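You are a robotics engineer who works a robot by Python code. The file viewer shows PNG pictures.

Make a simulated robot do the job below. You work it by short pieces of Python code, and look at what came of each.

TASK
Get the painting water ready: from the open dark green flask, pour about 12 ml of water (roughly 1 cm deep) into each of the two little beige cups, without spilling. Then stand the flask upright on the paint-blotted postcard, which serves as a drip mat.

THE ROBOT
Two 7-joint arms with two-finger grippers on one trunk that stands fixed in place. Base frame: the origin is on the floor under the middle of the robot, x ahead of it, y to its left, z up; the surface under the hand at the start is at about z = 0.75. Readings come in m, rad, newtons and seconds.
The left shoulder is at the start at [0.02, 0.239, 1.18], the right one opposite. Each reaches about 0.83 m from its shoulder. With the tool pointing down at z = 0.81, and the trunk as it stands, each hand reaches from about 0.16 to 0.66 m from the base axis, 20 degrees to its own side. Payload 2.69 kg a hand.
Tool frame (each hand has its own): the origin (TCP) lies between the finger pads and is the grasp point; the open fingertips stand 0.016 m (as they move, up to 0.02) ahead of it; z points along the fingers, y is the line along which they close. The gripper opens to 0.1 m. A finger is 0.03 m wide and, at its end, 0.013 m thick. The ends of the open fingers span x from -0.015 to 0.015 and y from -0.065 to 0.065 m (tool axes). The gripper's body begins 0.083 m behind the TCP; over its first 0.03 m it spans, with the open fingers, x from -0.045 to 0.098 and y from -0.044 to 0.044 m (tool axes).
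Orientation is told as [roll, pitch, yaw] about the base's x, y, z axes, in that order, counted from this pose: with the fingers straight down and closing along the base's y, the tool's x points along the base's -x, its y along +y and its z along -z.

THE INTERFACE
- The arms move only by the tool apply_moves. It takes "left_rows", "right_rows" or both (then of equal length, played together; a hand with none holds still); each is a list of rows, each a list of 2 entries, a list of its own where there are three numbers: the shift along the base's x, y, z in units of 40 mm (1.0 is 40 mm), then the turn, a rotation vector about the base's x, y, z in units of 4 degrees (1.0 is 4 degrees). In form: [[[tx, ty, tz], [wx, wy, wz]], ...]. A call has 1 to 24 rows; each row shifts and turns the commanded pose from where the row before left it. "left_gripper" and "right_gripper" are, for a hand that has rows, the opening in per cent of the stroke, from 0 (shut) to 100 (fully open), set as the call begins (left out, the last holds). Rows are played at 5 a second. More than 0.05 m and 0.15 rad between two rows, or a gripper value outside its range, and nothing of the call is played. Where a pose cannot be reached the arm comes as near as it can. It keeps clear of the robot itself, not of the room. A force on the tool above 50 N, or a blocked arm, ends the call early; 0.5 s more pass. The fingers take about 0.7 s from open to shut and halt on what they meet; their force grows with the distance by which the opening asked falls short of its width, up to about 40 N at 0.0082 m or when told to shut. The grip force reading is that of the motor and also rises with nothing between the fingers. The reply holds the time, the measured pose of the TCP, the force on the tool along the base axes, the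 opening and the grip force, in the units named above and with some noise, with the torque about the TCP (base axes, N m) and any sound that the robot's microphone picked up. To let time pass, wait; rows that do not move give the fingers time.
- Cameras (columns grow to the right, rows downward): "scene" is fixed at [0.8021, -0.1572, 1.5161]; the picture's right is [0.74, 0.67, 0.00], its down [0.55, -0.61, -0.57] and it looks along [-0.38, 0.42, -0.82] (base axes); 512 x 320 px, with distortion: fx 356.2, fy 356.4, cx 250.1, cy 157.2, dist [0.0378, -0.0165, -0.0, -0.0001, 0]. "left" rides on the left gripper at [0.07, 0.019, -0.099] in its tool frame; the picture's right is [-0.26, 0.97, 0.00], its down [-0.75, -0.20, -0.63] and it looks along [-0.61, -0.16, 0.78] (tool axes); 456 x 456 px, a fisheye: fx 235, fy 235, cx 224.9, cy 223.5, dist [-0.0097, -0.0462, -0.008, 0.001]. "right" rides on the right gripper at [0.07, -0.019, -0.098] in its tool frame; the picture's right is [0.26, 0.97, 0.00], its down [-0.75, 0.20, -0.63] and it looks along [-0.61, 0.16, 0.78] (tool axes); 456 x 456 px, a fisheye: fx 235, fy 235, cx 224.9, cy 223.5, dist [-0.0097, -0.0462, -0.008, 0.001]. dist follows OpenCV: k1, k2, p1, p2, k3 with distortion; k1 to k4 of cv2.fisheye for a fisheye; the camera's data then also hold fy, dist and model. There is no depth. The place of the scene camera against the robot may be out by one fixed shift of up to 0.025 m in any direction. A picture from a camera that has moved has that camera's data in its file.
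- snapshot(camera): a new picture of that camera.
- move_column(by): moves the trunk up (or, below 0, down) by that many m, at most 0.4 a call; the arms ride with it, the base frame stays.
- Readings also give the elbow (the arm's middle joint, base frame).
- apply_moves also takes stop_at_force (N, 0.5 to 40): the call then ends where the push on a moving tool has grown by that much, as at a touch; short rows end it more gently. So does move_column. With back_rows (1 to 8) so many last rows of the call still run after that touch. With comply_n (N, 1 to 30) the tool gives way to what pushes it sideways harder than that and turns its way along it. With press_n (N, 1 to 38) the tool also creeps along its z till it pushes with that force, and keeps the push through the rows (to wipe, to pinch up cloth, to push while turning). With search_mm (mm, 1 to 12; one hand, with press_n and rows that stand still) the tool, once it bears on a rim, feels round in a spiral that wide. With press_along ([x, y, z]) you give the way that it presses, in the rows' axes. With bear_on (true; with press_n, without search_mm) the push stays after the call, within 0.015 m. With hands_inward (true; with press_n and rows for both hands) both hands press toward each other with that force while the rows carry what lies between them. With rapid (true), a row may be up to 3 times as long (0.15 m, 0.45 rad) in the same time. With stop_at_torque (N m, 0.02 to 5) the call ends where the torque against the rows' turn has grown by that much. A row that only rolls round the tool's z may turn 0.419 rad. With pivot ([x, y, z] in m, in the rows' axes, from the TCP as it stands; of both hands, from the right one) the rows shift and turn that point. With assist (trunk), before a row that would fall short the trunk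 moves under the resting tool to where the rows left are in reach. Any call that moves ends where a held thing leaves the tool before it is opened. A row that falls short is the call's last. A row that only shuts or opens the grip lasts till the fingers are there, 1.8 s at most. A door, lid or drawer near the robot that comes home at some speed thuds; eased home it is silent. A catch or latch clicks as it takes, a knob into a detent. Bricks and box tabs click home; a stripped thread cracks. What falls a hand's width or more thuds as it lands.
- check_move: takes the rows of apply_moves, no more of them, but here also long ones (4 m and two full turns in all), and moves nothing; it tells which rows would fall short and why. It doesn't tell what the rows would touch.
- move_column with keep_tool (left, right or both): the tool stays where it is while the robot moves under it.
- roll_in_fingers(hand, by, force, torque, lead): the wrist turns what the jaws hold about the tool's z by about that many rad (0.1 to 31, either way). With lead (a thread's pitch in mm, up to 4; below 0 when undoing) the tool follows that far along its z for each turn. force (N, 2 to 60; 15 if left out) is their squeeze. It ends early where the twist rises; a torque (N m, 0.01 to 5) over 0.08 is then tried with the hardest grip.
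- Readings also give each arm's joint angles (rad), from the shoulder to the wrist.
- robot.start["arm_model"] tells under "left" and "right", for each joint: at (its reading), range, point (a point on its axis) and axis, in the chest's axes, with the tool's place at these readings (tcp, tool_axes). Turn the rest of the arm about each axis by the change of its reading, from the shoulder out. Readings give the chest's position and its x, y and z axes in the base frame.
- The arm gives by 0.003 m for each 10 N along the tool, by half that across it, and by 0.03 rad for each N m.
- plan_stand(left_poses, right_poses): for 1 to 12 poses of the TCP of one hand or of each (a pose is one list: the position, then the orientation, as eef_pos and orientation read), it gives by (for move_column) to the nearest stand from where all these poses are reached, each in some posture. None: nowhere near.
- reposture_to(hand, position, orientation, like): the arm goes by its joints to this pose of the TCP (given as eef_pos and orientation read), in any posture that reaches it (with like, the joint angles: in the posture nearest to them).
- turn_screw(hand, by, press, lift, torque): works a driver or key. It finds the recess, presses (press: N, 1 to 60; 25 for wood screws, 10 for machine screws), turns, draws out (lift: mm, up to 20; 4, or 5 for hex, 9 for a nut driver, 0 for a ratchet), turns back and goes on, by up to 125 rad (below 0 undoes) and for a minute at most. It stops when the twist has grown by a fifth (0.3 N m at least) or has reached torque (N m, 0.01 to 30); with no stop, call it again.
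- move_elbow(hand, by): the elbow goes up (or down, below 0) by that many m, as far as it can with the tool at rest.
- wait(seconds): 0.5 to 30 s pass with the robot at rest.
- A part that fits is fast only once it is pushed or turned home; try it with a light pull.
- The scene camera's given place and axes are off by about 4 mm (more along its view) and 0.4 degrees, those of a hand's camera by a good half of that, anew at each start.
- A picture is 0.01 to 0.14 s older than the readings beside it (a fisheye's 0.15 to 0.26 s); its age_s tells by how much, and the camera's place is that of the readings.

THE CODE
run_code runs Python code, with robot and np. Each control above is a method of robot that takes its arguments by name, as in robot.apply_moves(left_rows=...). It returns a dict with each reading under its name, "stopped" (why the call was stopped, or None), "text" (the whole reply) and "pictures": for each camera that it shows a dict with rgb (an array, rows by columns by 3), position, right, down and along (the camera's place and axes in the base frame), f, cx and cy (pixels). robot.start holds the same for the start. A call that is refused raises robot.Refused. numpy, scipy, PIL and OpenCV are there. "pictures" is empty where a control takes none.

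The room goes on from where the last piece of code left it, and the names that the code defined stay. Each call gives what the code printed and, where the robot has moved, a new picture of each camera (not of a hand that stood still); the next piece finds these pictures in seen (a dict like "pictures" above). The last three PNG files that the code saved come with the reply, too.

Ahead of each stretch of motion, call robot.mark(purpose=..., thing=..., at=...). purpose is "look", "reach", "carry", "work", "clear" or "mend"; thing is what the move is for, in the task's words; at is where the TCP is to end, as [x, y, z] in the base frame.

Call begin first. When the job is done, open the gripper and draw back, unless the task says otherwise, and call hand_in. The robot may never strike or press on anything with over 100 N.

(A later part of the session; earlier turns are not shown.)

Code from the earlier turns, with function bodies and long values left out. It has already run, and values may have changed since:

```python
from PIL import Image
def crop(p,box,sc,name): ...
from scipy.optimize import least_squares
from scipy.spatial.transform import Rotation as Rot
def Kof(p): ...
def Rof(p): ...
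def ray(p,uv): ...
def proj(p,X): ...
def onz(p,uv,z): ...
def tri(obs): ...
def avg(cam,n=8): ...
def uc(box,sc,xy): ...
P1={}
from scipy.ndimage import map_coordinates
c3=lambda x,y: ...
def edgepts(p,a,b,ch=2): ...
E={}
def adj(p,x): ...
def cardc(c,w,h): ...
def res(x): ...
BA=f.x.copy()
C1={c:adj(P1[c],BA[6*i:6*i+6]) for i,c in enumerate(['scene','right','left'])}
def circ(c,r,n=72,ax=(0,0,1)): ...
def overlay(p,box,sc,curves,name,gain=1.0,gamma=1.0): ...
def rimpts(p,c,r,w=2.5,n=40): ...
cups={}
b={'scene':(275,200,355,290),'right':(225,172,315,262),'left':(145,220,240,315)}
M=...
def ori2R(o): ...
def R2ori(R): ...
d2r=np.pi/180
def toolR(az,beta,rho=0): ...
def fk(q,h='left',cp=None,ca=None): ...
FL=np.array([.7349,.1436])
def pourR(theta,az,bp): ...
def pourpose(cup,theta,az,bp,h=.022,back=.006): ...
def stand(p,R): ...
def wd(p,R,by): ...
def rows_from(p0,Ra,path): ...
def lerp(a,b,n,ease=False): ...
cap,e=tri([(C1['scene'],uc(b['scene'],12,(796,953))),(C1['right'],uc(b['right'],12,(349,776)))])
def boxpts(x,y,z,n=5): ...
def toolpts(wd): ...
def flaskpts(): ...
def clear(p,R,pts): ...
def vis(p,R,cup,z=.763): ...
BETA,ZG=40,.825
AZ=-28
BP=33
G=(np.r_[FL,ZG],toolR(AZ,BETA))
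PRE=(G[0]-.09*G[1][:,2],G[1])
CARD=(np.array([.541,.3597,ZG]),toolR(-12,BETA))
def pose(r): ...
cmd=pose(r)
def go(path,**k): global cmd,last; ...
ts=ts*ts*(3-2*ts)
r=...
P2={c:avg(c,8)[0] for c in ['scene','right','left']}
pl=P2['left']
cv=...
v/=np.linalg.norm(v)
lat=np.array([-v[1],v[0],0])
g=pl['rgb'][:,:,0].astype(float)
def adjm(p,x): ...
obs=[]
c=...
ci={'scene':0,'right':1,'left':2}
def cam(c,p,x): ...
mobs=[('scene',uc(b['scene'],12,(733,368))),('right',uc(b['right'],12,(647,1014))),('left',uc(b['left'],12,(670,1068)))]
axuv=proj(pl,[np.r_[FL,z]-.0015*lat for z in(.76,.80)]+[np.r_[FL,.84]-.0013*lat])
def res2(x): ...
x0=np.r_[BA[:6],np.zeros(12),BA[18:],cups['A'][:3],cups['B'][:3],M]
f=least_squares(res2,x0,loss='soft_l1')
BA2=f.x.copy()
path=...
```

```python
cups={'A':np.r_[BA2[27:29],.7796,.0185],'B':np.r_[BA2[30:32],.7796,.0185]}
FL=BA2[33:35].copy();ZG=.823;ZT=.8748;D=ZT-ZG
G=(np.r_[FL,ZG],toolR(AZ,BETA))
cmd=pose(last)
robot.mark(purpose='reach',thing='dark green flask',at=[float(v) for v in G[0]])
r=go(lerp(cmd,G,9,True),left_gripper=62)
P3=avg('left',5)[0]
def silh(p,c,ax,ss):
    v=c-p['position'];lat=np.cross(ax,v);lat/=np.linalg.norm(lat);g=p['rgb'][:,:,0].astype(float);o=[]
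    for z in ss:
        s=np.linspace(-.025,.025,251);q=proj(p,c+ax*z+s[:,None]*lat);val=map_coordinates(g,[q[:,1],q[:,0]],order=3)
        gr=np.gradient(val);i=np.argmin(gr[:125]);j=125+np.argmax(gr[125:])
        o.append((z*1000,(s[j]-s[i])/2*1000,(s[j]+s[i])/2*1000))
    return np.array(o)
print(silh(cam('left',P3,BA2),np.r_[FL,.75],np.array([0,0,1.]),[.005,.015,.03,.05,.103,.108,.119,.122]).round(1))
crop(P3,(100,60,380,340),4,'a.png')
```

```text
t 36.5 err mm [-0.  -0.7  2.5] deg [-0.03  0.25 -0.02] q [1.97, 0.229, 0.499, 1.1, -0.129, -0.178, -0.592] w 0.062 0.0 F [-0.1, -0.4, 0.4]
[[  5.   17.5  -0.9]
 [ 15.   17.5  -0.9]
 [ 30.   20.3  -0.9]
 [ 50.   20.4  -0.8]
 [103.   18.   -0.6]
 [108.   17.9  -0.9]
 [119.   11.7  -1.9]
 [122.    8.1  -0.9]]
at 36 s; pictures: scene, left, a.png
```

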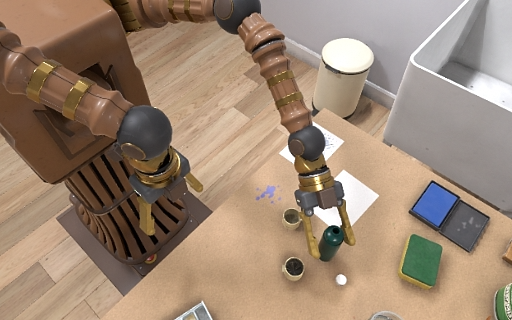

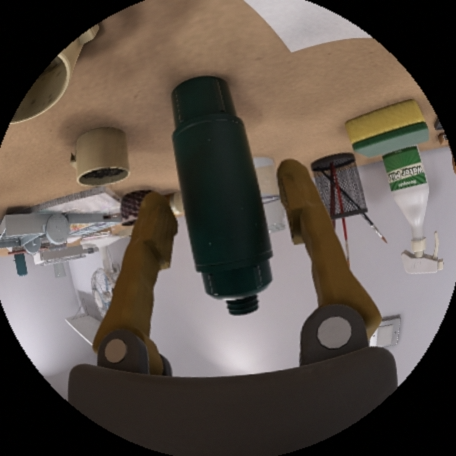

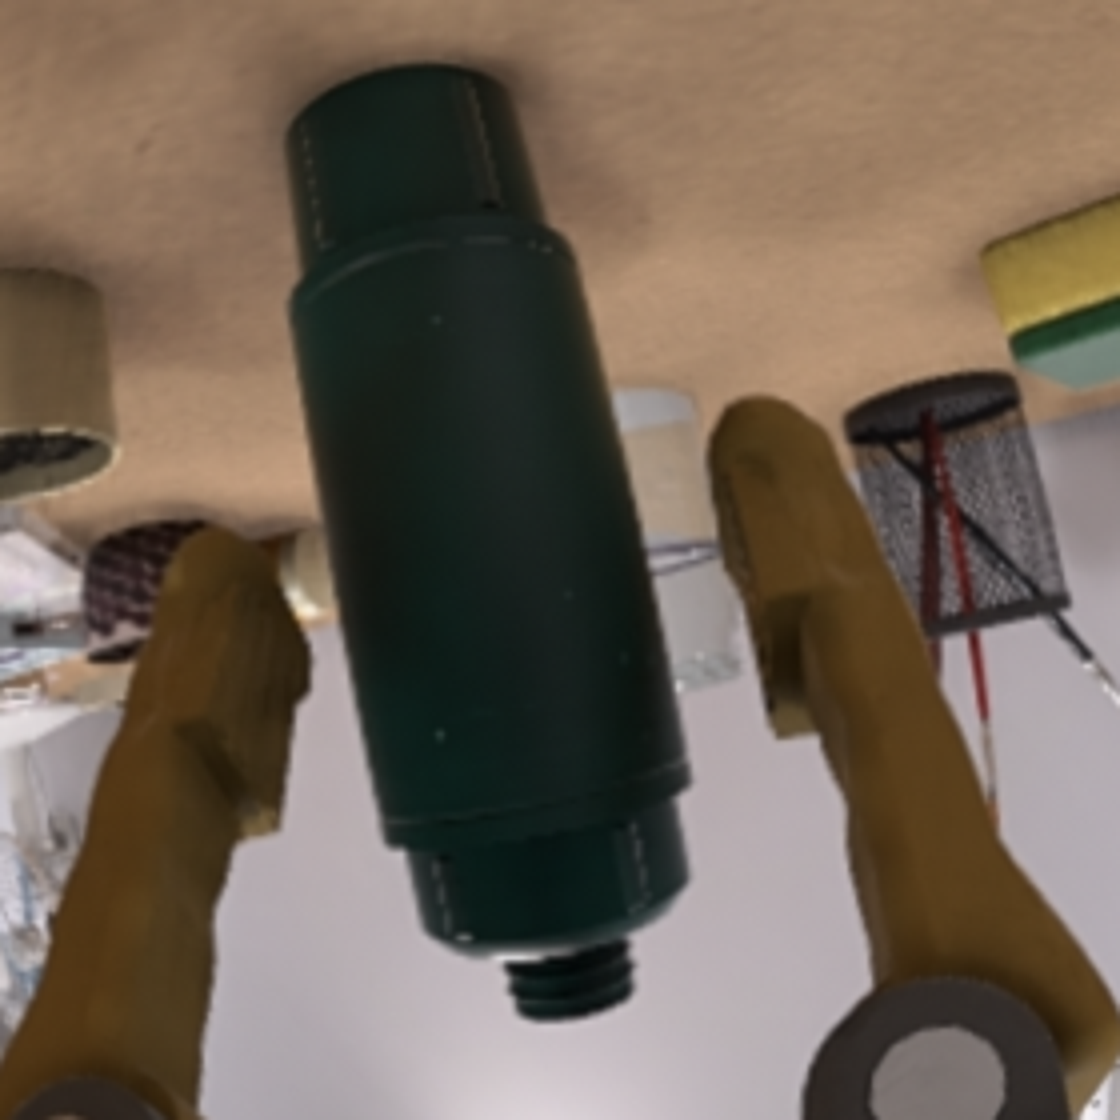

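```python
print(last['left_eef_pos'],last['chest position'])
r=go([cmd,cmd],left_gripper=34);print(r['text'])
P4={c:avg(c,8)[0] for c in ['scene','right','left']}
T4=pose(r)
print(silh(cam('left',P4['left'],BA2),np.r_[FL,.75],np.array([0,0,1.]),[.005,.015,.03,.04,.103,.108,.121,.122]).round(1))
cv=[circ([*FL,z],rr) for z,rr in [(.7505,.0172),(.773,.02),(.8475,.02),(.861,.0175),(ZT,.0075)]]
overlay(cam('left',P4['left'],BA2),(130,60,330,330),5,cv,'a.png',gamma=.6)
```

```text
[0.7333, 0.1434, 0.8255] [0.0165, 0.0008, 0.9999]
t 37.2 err mm [-0.  -0.3  2.9] deg [-0.05  0.46 -0.15] q [1.97, 0.23, 0.501, 1.098, -0.129, -0.182, -0.592] w 0.0372 9.0 F [-0.8, 0.6, -0.2]
clock: 37.2
left_eef_pos: [0.7333, 0.1438, 0.8259]
left_orientation: [-0.007, -0.866, -0.486]
left_wrist_force: [-0.8, 0.6, -0.2]
left_mean force: [0.0, -0.14, 0.13]
left_wrist_torque: [-0.01, 0.05, 0.02]
left_gripper_width: 0.0372
left_gripper_force: 9.0
left_joint angles: [1.97, 0.23, 0.501, 1.098, -0.129, -0.182, -0.592]
left_elbow: [0.3229, 0.2994, 1.0975]
right_eef_pos: [0.4886, -0.039, 0.9306]
right_orientation: [-0.004, 0.001, -0.002]
right_wrist_force: [-0.4, -0.4, -0.2]
right_mean force: [-0.07, 0.11, 0.04]
right_wrist_torque: [-0.03, -0.02, -0.02]
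right_gripper_width: 0.0996
right_gripper_force: 0.1
right_joint angles: [2.562, -0.223, 0.368, 1.398, -0.037, -1.115, 0.443]
right_elbow: [0.2125, -0.1546, 1.2469]
left joints allow a turn about the tool's z of: [2.967, -4.363]
trunk travel left (down, up): [-0.227, 0.463]
chest position: [0.0165, 0.0008, 0.9999]
chest axes: [[0.9998, 0.0, -0.0174], [0.0, 1.0, 0.0], [0.0174, 0.0, 0.9998]]
[[  5.   17.6   0.6]
 [ 15.   17.5   0.3]
 [ 30.   20.4   0.2]
 [ 40.   20.3   0.1]
 [103.   18.5   0.3]
 [108.   17.9  -0.5]
 [121.    8.2  -0.6]
 [122.    8.4  -0.6]]
at 37 s; pictures: scene, left, a.png
```

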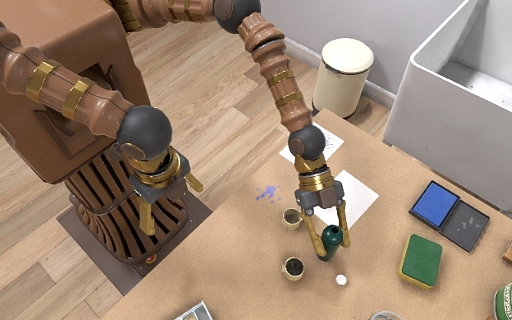

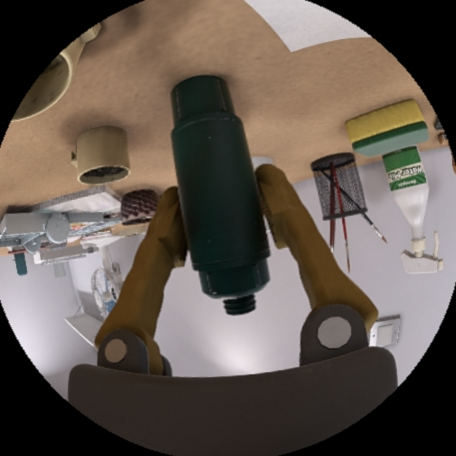

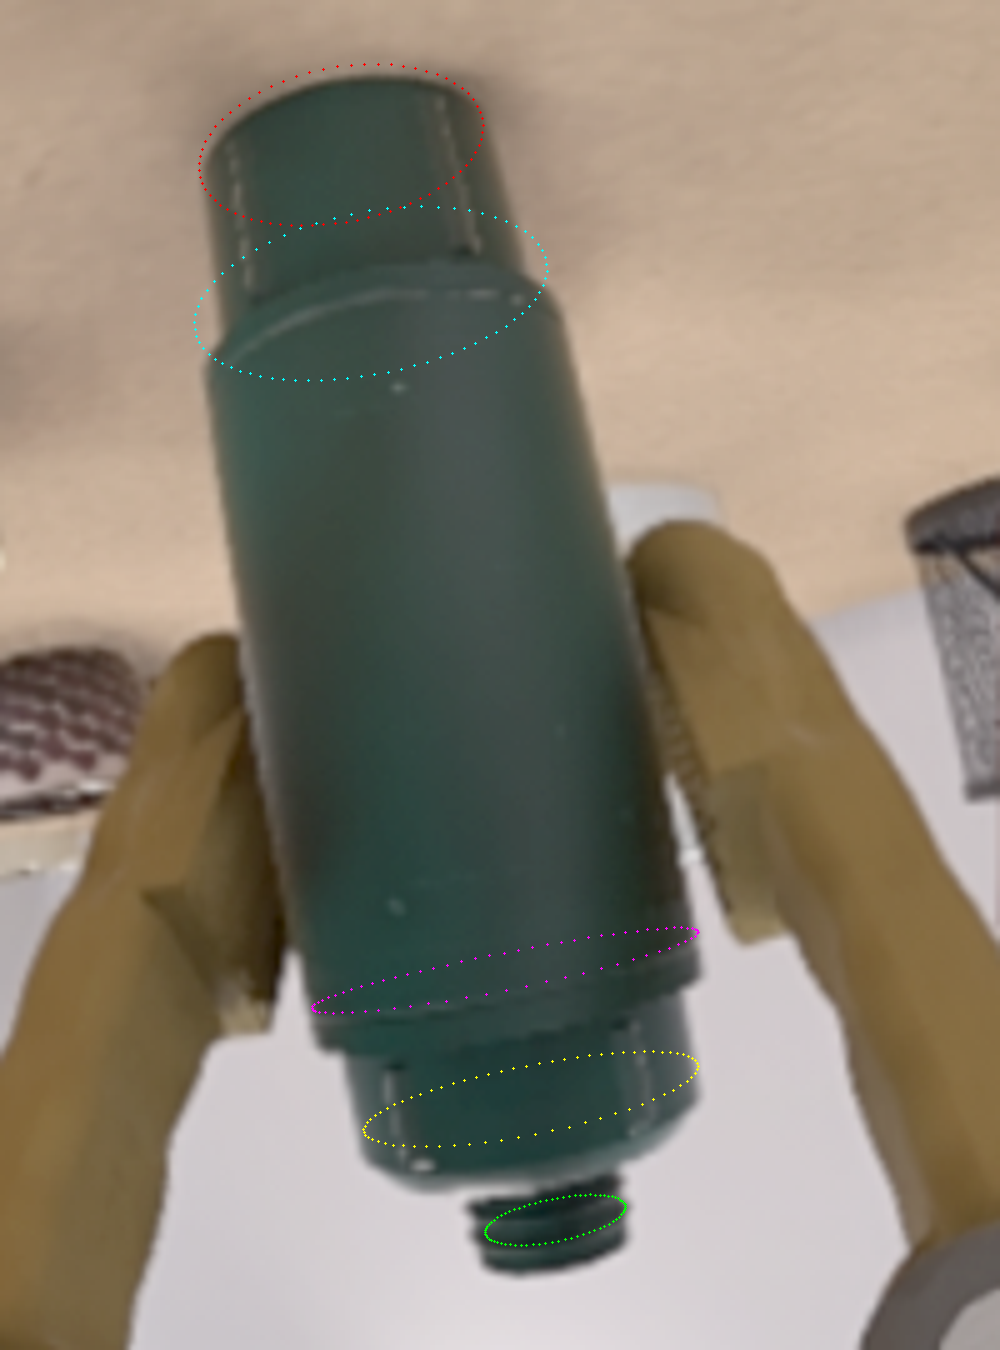

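```python
pc=cam('left',P4['left'],BA2)
latv=np.cross([0,0,1.],np.r_[FL,.75]-pc['position']);latv/=np.linalg.norm(latv)
mw=np.r_[FL,ZT+.0028]-.0006*latv;bw=np.r_[FL,.752]+.0005*latv
aw=(mw-bw)/np.linalg.norm(mw-bw)
m_t=T4[1].T@(mw-T4[0]);a_t=T4[1].T@aw;LEN=.1255
print(m_t,a_t)
prof=[(0,.0075),(.001,.008),(.0085,.008),(.0095,.014),(.013,.0178),(.02,.0178),(.0255,.0178),(.026,.0203)]+[(s,.0203) for s in np.linspace(.03,.1,15)]+[(.102,.0176),(.11,.0176),(.118,.0176),(.1255,.0176)]
def flaskpts(): return np.vstack([circ(m_t-a_t*s,r,24,a_t) for s,r in prof])
def flaskcv(T): return [T[0]+circ(m_t-a_t*s,r,48,a_t)@T[1].T for s,r in [(0,.0075),(.013,.0178),(.026,.0203),(.1,.0203),(.1255,.0172)]]
overlay(pc,(130,60,330,330),5,flaskcv(T4),'a.png',gamma=.6)
# interior volume model
gx=np.arange(-.02,.02,.0004)+.0002;gs=np.arange(0,.1235,.0004)+.0002
def vol(theta,kind):
    ro=np.interp(gs,*zip(*prof))
    ri={'thin':ro-.0013,'inner':np.minimum(ro,.0177)-.0013,'cyl':0*ro+.0175}[kind]
    wdt=2*np.sqrt(np.clip(ri[:,None]**2-gx[None]**2,0,None))
    hgt=-gs[:,None]*np.cos(theta*d2r)+(gx[None]+ri[3])*np.sin(theta*d2r)
    return (wdt*np.clip(.5-hgt/.0004,0,1)).sum()*.0004**2*1e6
for th in [0,30,40,50,55,60,65,68,70,72,74,76,78,80,82,84,86,88,90,92,94,96,100,105]: print(th,[round(vol(th,k),1) for k in('thin','inner','cyl')])
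from scipy.optimize import brentq
obst={'A':(cups['A'][:2],.0205,.780),'B':(cups['B'][:2],.0205,.780),'cap':(cap[:2],.012,.758)}
def pourR(theta,az=AZ,bp=None):
    if bp is None: bp=np.interp(theta,[0,50],[40,BP])
    rho=brentq(lambda r_:(toolR(az,bp,r_)@a_t)[2]-np.cos(theta*d2r),1,178)
    return toolR(az,bp,rho),rho
def pourpose(cup,theta,h,back=.006,az=AZ,bp=None,off=(0,0,0)):
    R,rho=pourR(theta,az,bp);a=R@a_t;hd=np.r_[a[:2]/np.linalg.norm(a[:2]),0]
    dn=np.array([0,0,-1.])+a*a[2];dn/=np.linalg.norm(dn)
    lip=cups[cup][:3]+[0,0,h]-back*hd+off
    return lip-.0065*dn-R@m_t,R
def hmin(th): return max(LEN*np.cos(th*d2r)+.0111*np.sin(th*d2r)+.012-.0296,.021 if th<80 else np.interp(th,[80,90],[.021,.018]))
for th in (20,30,40,50,60,70,75,80,85,90,95):
    p,R=pourpose('B',th,hmin(th));print(th,round(hmin(th),3),p.round(3),clear(p,R,toolpts(.038)),clear(p,R,flaskpts()))
```

```text
[-0.03924144 -0.0005071  -0.03365804] [-0.76076504 -0.01317673 -0.64889362]
0 [np.float64(118.9), np.float64(97.1), np.float64(119.0)]
30 [np.float64(118.3), np.float64(96.5), np.float64(109.3)]
40 [np.float64(117.1), np.float64(95.4), np.float64(104.8)]
50 [np.float64(115.0), np.float64(93.5), np.float64(98.9)]
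55 [np.float64(113.3), np.float64(92.1), np.float64(94.9)]
60 [np.float64(110.8), np.float64(90.2), np.float64(89.8)]
65 [np.float64(107.3), np.float64(87.6), np.float64(82.9)]
68 [np.float64(104.5), np.float64(85.5), np.float64(77.3)]
70 [np.float64(102.1), np.float64(83.8), np.float64(72.7)]
72 [np.float64(99.1), np.float64(81.7), np.float64(67.1)]
74 [np.float64(95.5), np.float64(79.1), np.float64(60.2)]
76 [np.float64(90.8), np.float64(75.7), np.float64(51.9)]
78 [np.float64(85.0), np.float64(71.3), np.float64(42.9)]
80 [np.float64(77.8), np.float64(65.1), np.float64(33.8)]
82 [np.float64(69.1), np.float64(57.4), np.float64(25.0)]
84 [np.float64(59.8), np.float64(49.0), np.float64(16.8)]
86 [np.float64(50.3), np.float64(40.4), np.float64(9.4)]
88 [np.float64(40.9), np.float64(31.8), np.float64(3.4)]
90 [np.float64(31.8), np.float64(23.6), np.float64(0.0)]
92 [np.float64(23.3), np.float64(16.1), np.float64(0.0)]
94 [np.float64(15.9), np.float64(9.8), np.float64(0.0)]
96 [np.float64(10.6), np.float64(5.9), np.float64(0.0)]
100 [np.float64(4.8), np.float64(2.8), np.float64(0.0)]
105 [np.float64(2.0), np.float64(1.3), np.float64(0.0)]
20 0.104 [0.726 0.088 0.837] {'table': 51, 'A': 22, 'B': 25, 'cap': 73} {'table': 11, 'A': 80, 'B': 9, 'cap': 26}
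30 0.097 [0.733 0.092 0.835] {'table': 47, 'A': 18, 'B': 18, 'cap': 70} {'table': 11, 'A': 88, 'B': 22, 'cap': 18}
40 0.086 [0.74  0.095 0.83 ] {'table': 40, 'A': 28, 'B': 16, 'cap': 62} {'table': 11, 'A': 94, 'B': 30, 'cap': 9}
50 0.072 [0.746 0.096 0.823] {'table': 32, 'A': 38, 'B': 17, 'cap': 49} {'table': 11, 'A': 96, 'B': 32, 'cap': 4}
60 0.055 [0.751 0.095 0.814] {'table': 23, 'A': 44, 'B': 11, 'cap': 36} {'table': 11, 'A': 93, 'B': 26, 'cap': 4}
70 0.036 [0.756 0.093 0.804] {'table': 15, 'A': 41, 'B': 11, 'cap': 23} {'table': 11, 'A': 89, 'B': 15, 'cap': 7}
75 0.026 [0.758 0.09  0.798] {'table': 8, 'A': 36, 'B': 14, 'cap': 17} {'table': 11, 'A': 88, 'B': 9, 'cap': 8}
80 0.021 [0.76  0.087 0.798] {'table': 7, 'A': 34, 'B': 16, 'cap': 14} {'table': 17, 'A': 89, 'B': 7, 'cap': 12}
85 0.02 [0.761 0.084 0.801] {'table': 10, 'A': 33, 'B': 19, 'cap': 16} {'table': 26, 'A': 91, 'B': 7, 'cap': 21}
90 0.018 [0.762 0.079 0.804] {'table': 13, 'A': 32, 'B': 22, 'cap': 21} {'table': 33, 'A': 92, 'B': 6, 'cap': 30}
95 0.018 [0.762 0.073 0.808] {'table': 19, 'A': 35, 'B': 25, 'cap': 28} {'table': 35, 'A': 93, 'B': 7, 'cap': 41}
at 37 s; pictures: a.png
```

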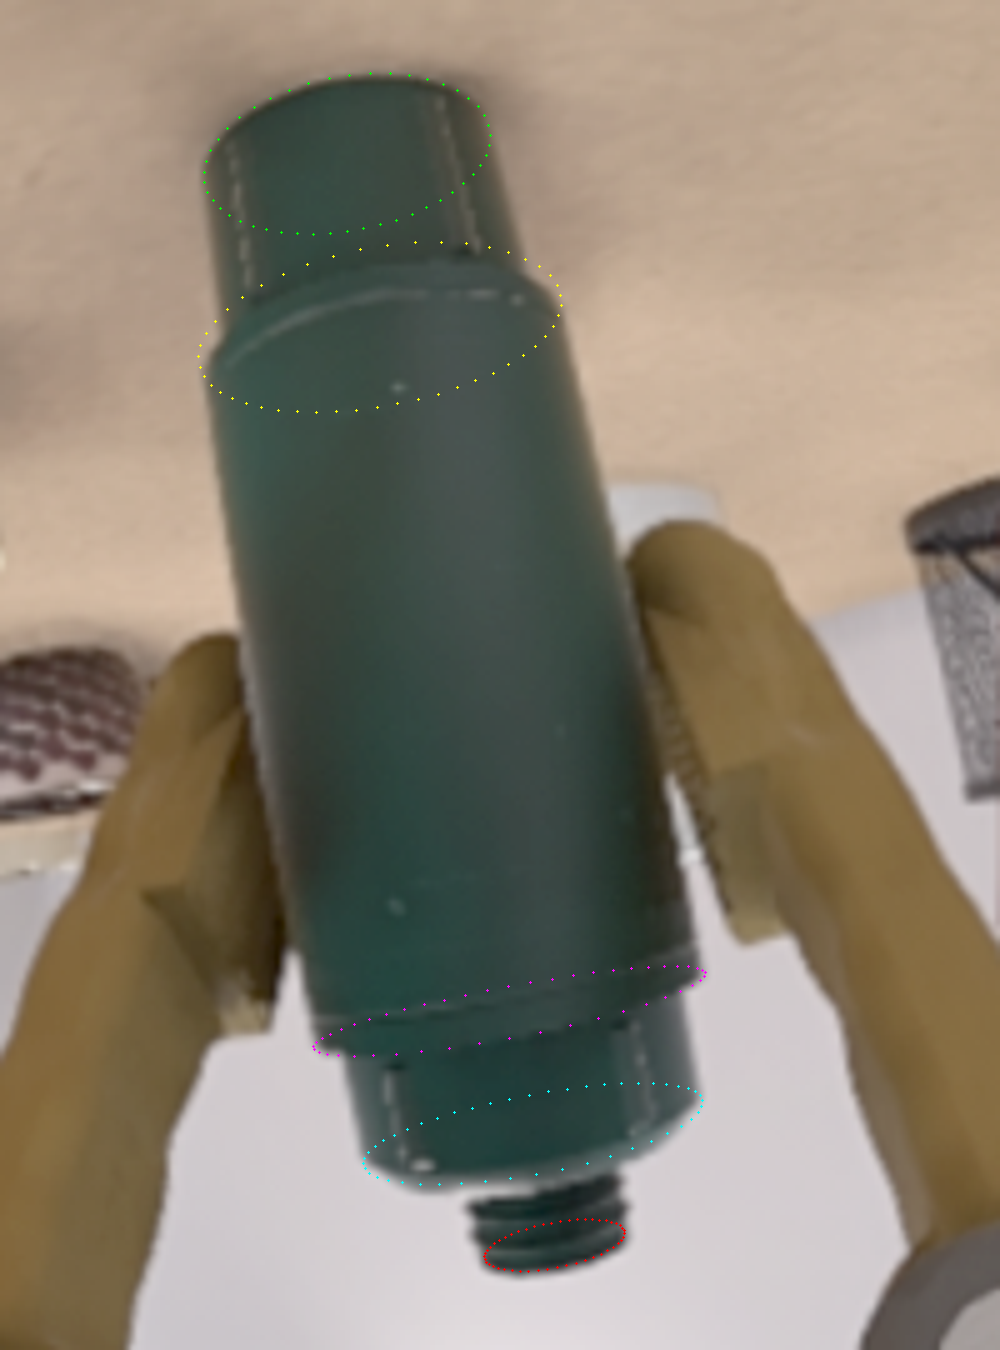

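```python
def hB(th): return hmin(th)+np.interp(th,[30,40,62,75,80],[.004,.007,.007,.004,.002])
tgt=pourpose('B',42,hB(42))
n=13;path=[cmd,cmd]
for i,(p,R) in enumerate(lerp(cmd,tgt,n,True)):
    t=(i+1)/n
    path.append((p+[0,0,.016*np.sin(np.pi*t**.75)**2],R))
for p,R in path[2:]: print(clear(p+[0,0,.002],R,toolpts(.038)),clear(p+[0,0,.002],R,flaskpts()))
c=robot.check_move(left_rows=rows_from(*cmd,path))['text'];print(c)
robot.mark(purpose='carry',thing='dark green flask to the first little beige cup',at=[float(v) for v in tgt[0]])
def show(cup,n=6,name='a.png',sc=8,half=55,levels=(.012,),gamma=.7):
    p=cam('left',avg('left',n)[0],BA2);T=pose(last);c=cups[cup]
    a=T[1]@a_t;dn=np.array([0,0,-1.])+a*a[2];dn/=np.linalg.norm(dn);lip=T[0]+T[1]@m_t+.0065*dn
    print('tilt',round(np.arccos(a[2])/d2r,2),'lip-cup mm',((lip-c[:3])*1000).round(1),'dir',(a[:2]/np.linalg.norm(a[:2])).round(2))
    u=proj(p,[c[:3]-[0,0,.01],lip]).mean(0).astype(int);box=(u[0]-half,u[1]-half,u[0]+half,u[1]+half)
    cv=[circ(c[:3],c[3]),flaskcv(T)[0],lip-np.outer(np.arange(0,lip[2]-.78,.002),[0,0,1])]+[circ([c[0],c[1],.751+l],c[3],36) for l in levels]
    Image.fromarray(np.hstack([overlay(p,box,sc,cv,None,gamma=gamma),overlay(p,box,sc,[],None,gamma=gamma)])).save(name)
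    return p
if 'every row' in c:
    r=go(path,left_gripper=29);print(r['pictures'].keys())
    pp=show('B',half=115,sc=4)
```

```text
{'table': 54, 'A': 28, 'B': 37, 'cap': 68} {'table': 3, 'A': 63, 'B': 41, 'cap': 34}
{'table': 58, 'A': 31, 'B': 39, 'cap': 71} {'table': 8, 'A': 65, 'B': 41, 'cap': 32}
{'table': 61, 'A': 33, 'B': 41, 'cap': 74} {'table': 12, 'A': 67, 'B': 41, 'cap': 30}
{'table': 62, 'A': 34, 'B': 41, 'cap': 76} {'table': 16, 'A': 71, 'B': 42, 'cap': 28}
{'table': 61, 'A': 33, 'B': 40, 'cap': 77} {'table': 18, 'A': 75, 'B': 42, 'cap': 26}
{'table': 60, 'A': 32, 'B': 38, 'cap': 77} {'table': 20, 'A': 80, 'B': 42, 'cap': 24}
{'table': 58, 'A': 31, 'B': 35, 'cap': 75} {'table': 20, 'A': 84, 'B': 41, 'cap': 22}
{'table': 57, 'A': 31, 'B': 32, 'cap': 73} {'table': 20, 'A': 88, 'B': 41, 'cap': 20}
{'table': 54, 'A': 32, 'B': 29, 'cap': 71} {'table': 20, 'A': 92, 'B': 40, 'cap': 19}
{'table': 51, 'A': 34, 'B': 27, 'cap': 68} {'table': 20, 'A': 95, 'B': 39, 'cap': 17}
{'table': 49, 'A': 36, 'B': 25, 'cap': 67} {'table': 20, 'A': 97, 'B': 38, 'cap': 16}
{'table': 48, 'A': 38, 'B': 24, 'cap': 66} {'table': 20, 'A': 98, 'B': 37, 'cap': 16}
{'table': 47, 'A': 38, 'B': 24, 'cap': 66} {'table': 20, 'A': 98, 'B': 37, 'cap': 15}
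every row is in reach
t 40.8 err mm [-0.4 -1.1  1.9] deg [-0.18  0.09 -0.02] q [1.946, 0.176, 0.567, 1.103, -0.515, -0.051, -1.105] w 0.0372 29.8 F [0.6, -0.4, -0.5]
dict_keys([])
tilt 41.82 lip-cup mm [ 4.4  2.6 92.1] dir [-0.8 -0.6]
at 41 s; pictures: scene, left, a.png
```

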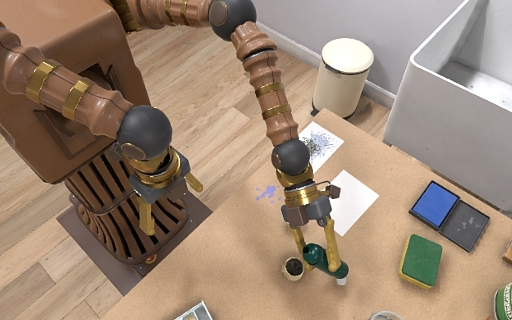

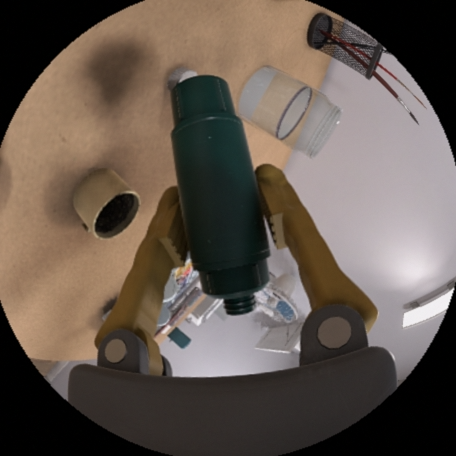

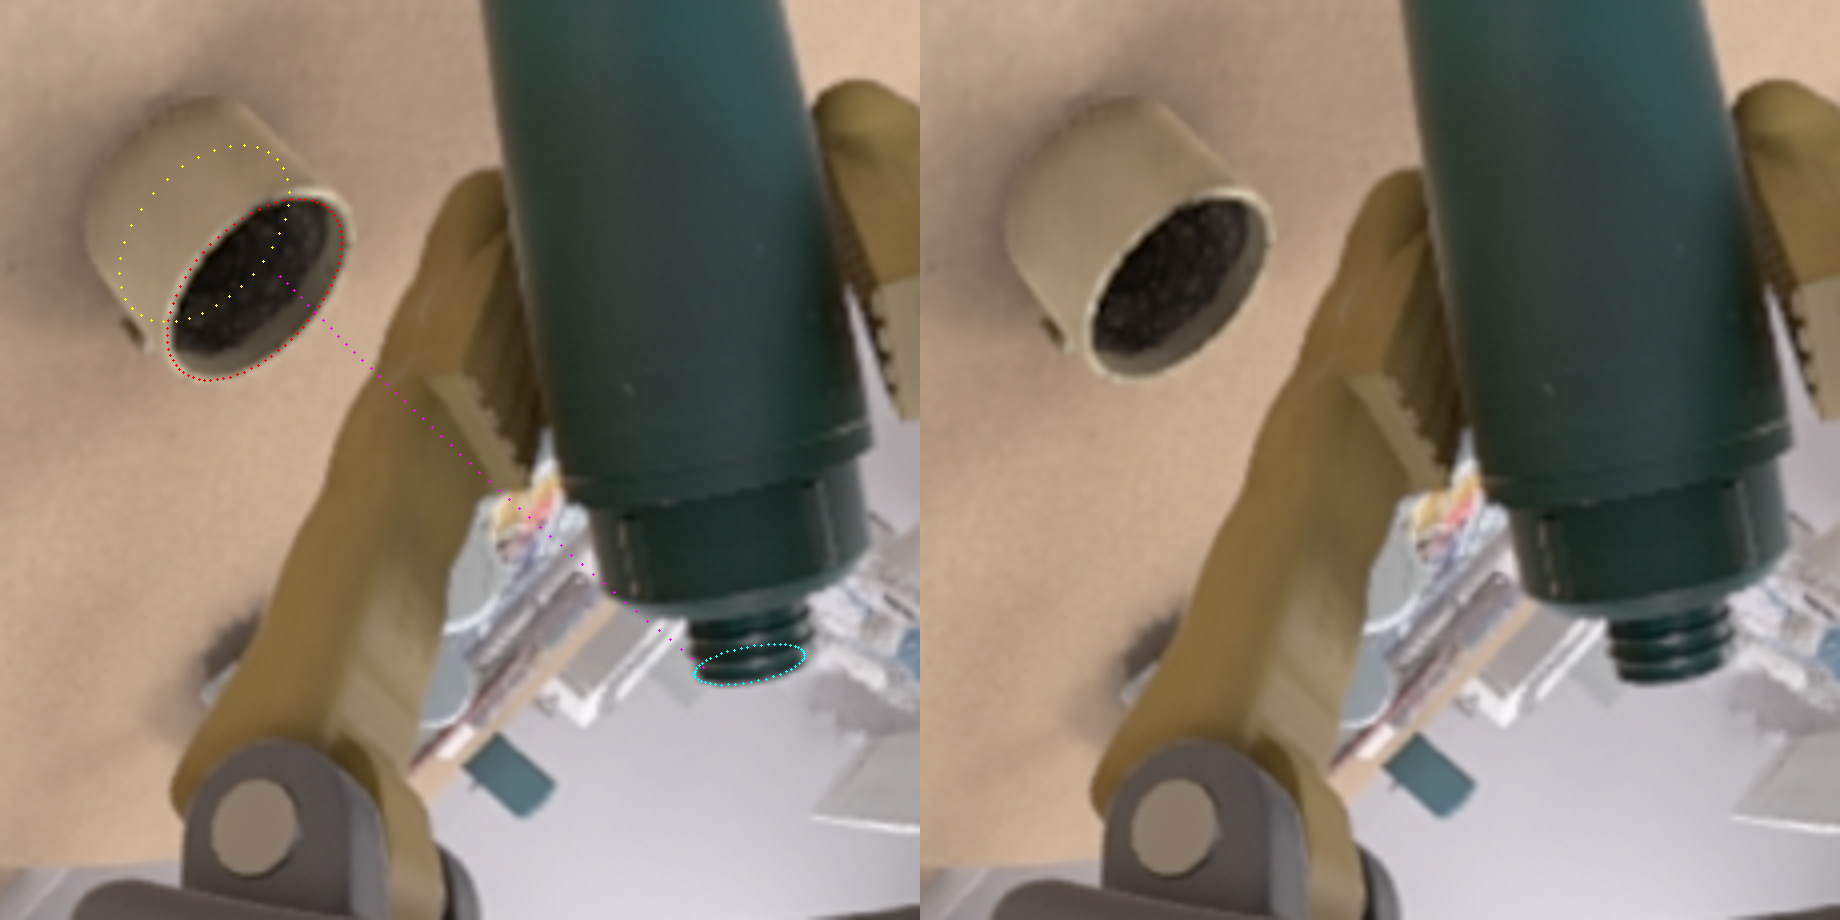

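```python
P42=pp
TH=42;OFF=np.zeros(3)
def tilt(cup,th1,n,hf,hold=0,**k):
    global TH
    ts=np.arange(1,n+1)/n
    if n>4: ts=.5*ts+.5*ts*ts*(3-2*ts)
    path=[pourpose(cup,t,hf(t),off=OFF,**k) for t in TH+(th1-TH)*ts];path+=[path[-1]]*hold
    c=robot.check_move(left_rows=rows_from(*cmd,path))['text']
    assert 'every row' in c,c
    r=go(path);TH=th1;return r
full=[pourpose('B',t,hB(t)) for t in np.linspace(45,94,20)]
print(robot.check_move(left_rows=rows_from(*cmd,full))['text'])
robot.mark(purpose='work',thing='pour water from the flask into the first little beige cup',at=[float(v) for v in pourpose('B',82,hB(82))[0]])
r=tilt('B',60,9,hB)
P60=show('B',half=90,sc=5)
ps=cam('scene',avg('scene',6)[0],BA2);pr=cam('right',avg('right',6)[0],BA2)
overlay(ps,(270,225,370,300),10,[circ(cups['B'][:3],.0185)]+flaskcv(pose(last)),'b.png')
overlay(pr,(225,240,305,320),10,[circ(cups['B'][:3],.0185)]+flaskcv(pose(last)),'c.png')
```

```text
every row is in reach
t 43.2 err mm [-0.9  0.8  1.6] deg [ 0.03  0.19 -0.05] q [1.862, 0.194, 0.649, 1.026, -0.733, -0.066, -1.388] w 0.0372 29.8 F [0.1, -0.5, -0.8]
tilt 59.85 lip-cup mm [ 4.3  3.8 63.5] dir [-0.86 -0.51]
at 43 s; pictures: scene, left, a.png, b.png, c.png
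```

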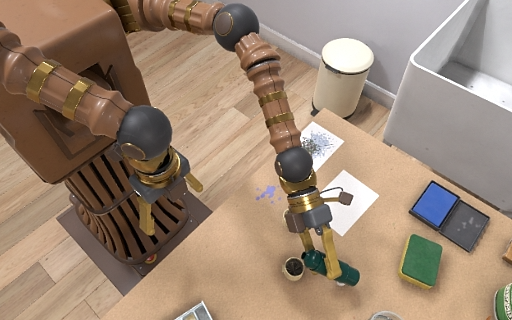

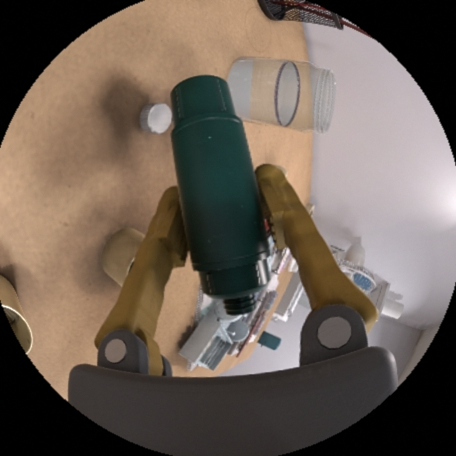

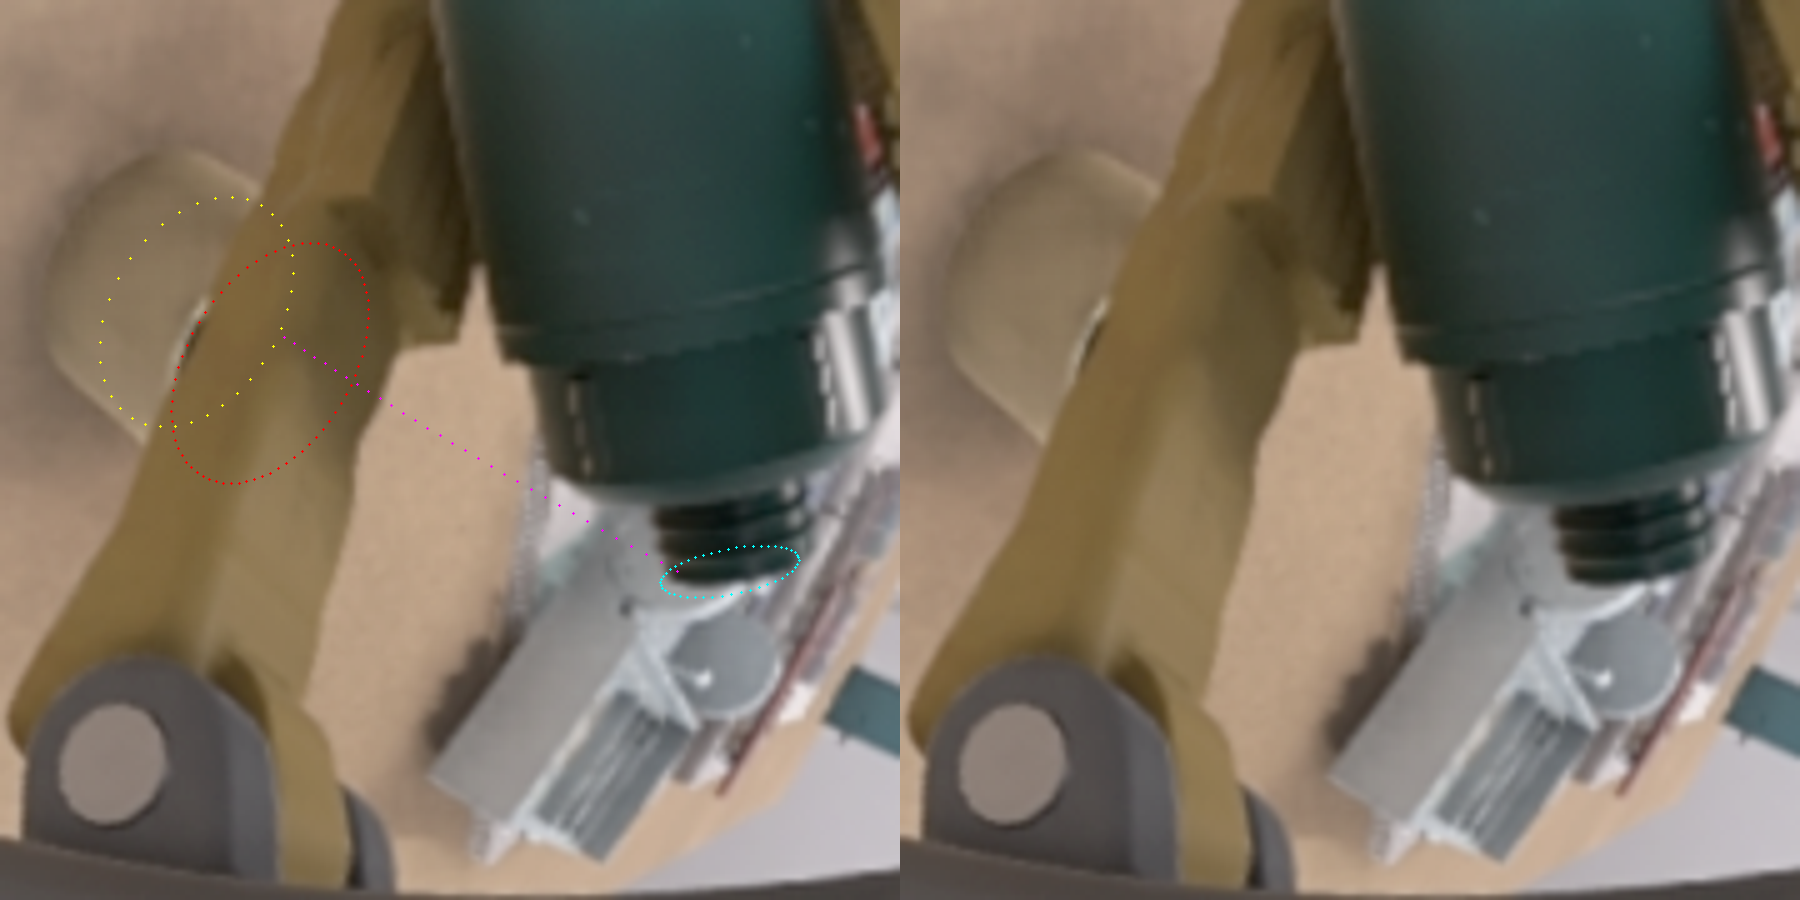

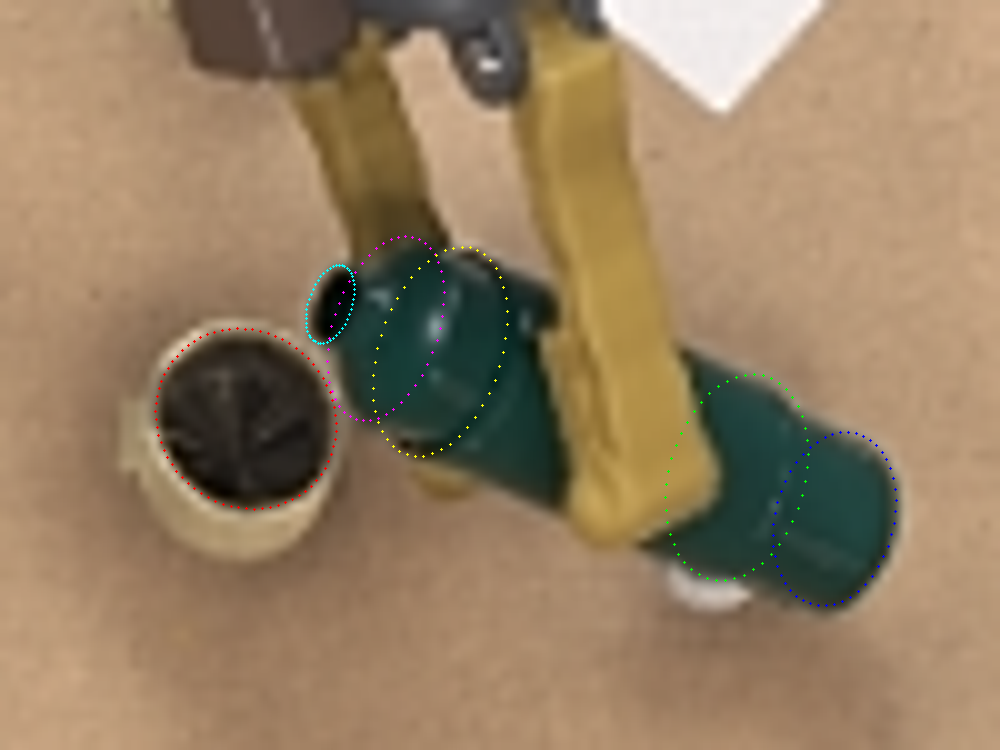

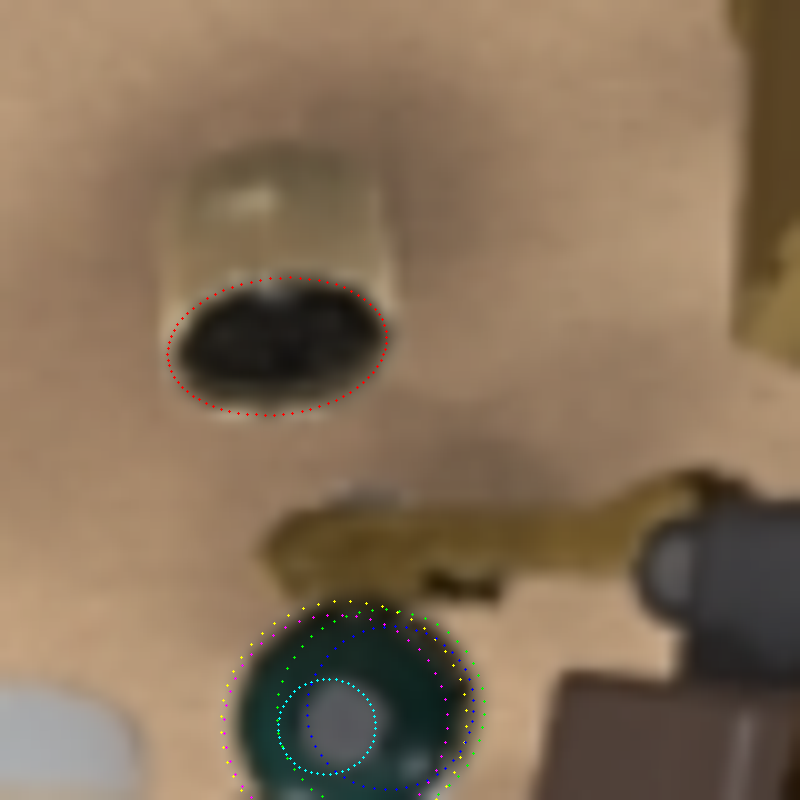

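```python
ims=[overlay(p,(160,65,290,325),4,[],None,gamma=.6) for p in (P4['left'],P42,P60)]
im=np.hstack(ims)
for y in range(0,im.shape[0],40): im[y,::4]=(255,0,0)
Image.fromarray(im).save('a.png')
T=pose(last)
for p,TT in ((cam('left',P4['left'],BA2),T4),(P60,T)):
    print((TT[1].T@(p['position']-TT[0])).round(4),(TT[1].T@p['along']).round(4))
w=robot.wait(seconds=.5);print(w['left_eef_pos'],last['left_eef_pos'],w['left_orientation'],last['left_orientation'],cmd[0],w['left_joint angles'])
```

```text
[ 0.0685  0.0197 -0.097 ] [-0.6105 -0.1604  0.7756]
[ 0.0704  0.0215 -0.0967] [-0.6074 -0.1624  0.7776]
[0.7503, 0.0959, 0.8225] [0.7506, 0.096, 0.8226] [0.975, -0.212, -1.924] [0.977, -0.209, -1.922] [0.75147056 0.09524285 0.8209591 ] [1.862, 0.197, 0.653, 1.026, -0.733, -0.068, -1.389]
at 44 s; pictures: scene, a.png
```

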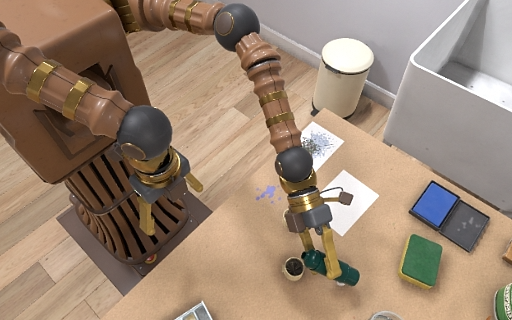

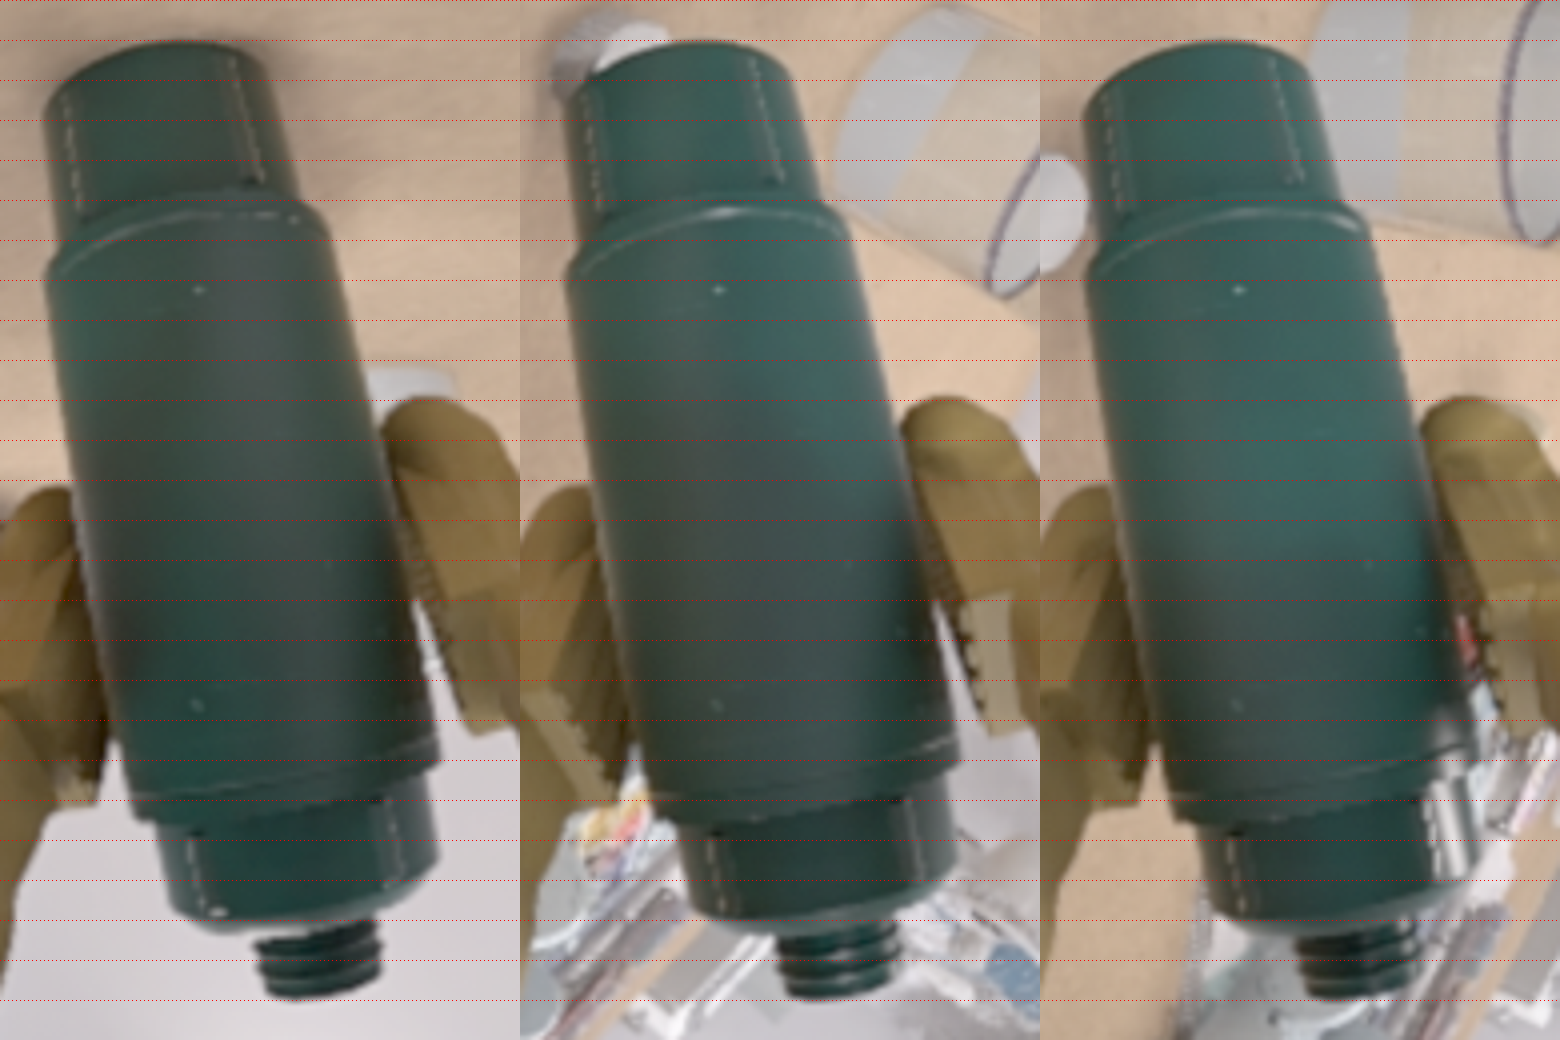

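```python
m_c=Rof(pc).T@(mw-pc['position']);a_c=Rof(pc).T@aw
def lipof(p):
    a=Rof(p)@a_c;a/=np.linalg.norm(a);m=p['position']+Rof(p)@m_c;dn=np.array([0,0,-1.])+a*a[2];dn/=np.linalg.norm(dn);return m,a,m+.0065*dn
LOG=[]
def snap(c): return cam(c,robot.snapshot(camera=c)['pictures'][c],BA2)
def look(cup,half=50,sc=7,levels=(.012,),gamma=.6):
    p0=snap('left');r0=snap('right');s0=snap('scene')
    p=cam('left',avg('left',6)[0],BA2);c=cups[cup];m,a,lip=lipof(p)
    ps=cam('scene',avg('scene',4)[0],BA2);pr=cam('right',avg('right',4)[0],BA2)
    th=np.arccos(a[2])/d2r;LOG.append(dict(cup=cup,th=th,p0=p0,p=p,ps=ps,pr=pr,r0=r0,s0=s0,t=last['clock']))
    print('tilt',round(th,2),'lip-cup mm',((lip-c[:3])*1000).round(1),'dir',(a[:2]/np.linalg.norm(a[:2])).round(2),[l for l in last['text'].split('\n') if 'sound' in l or 'hear' in l])
    u=proj(p,[c[:3]-[0,0,.01],lip]).mean(0).astype(int);box=(u[0]-half,u[1]-half,u[0]+half,u[1]+half)
    cv=[circ(c[:3],c[3]),circ(m,.0075,48,a),lip-np.outer(np.arange(0,lip[2]-.78,.002),[0,0,1])]+[circ([c[0],c[1],.751+l],c[3],36) for l in levels]
    Image.fromarray(np.hstack([overlay(p0,box,sc,cv,None,gamma=gamma),overlay(p,box,sc,[],None,gamma=gamma)])).save('a.png')
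    ims=[]
    for q in (s0,ps,r0,pr):
        u=proj(q,c[:3]+[0,0,.008])[0].astype(int);ims.append(overlay(q,(u[0]-20,u[1]-25,u[0]+20,u[1]+25),9,[],None,gamma=.7))
    Image.fromarray(np.hstack(ims)).save('b.png')
r=tilt('B',68,6,hB);look('B',half=65,sc=6)
```

```text
t 45.5 err mm [ 1.1 -0.   0.8] deg [-0.13  0.34 -0.3 ] q [1.808, 0.202, 0.719, 0.974, -0.836, -0.098, -1.548] w 0.0372 29.6 F [0.2, 0.6, 0.1]
tilt 67.78 lip-cup mm [ 6.8  5.1 48. ] dir [-0.89 -0.45] []
at 46 s; pictures: scene, left, a.png, b.png
```

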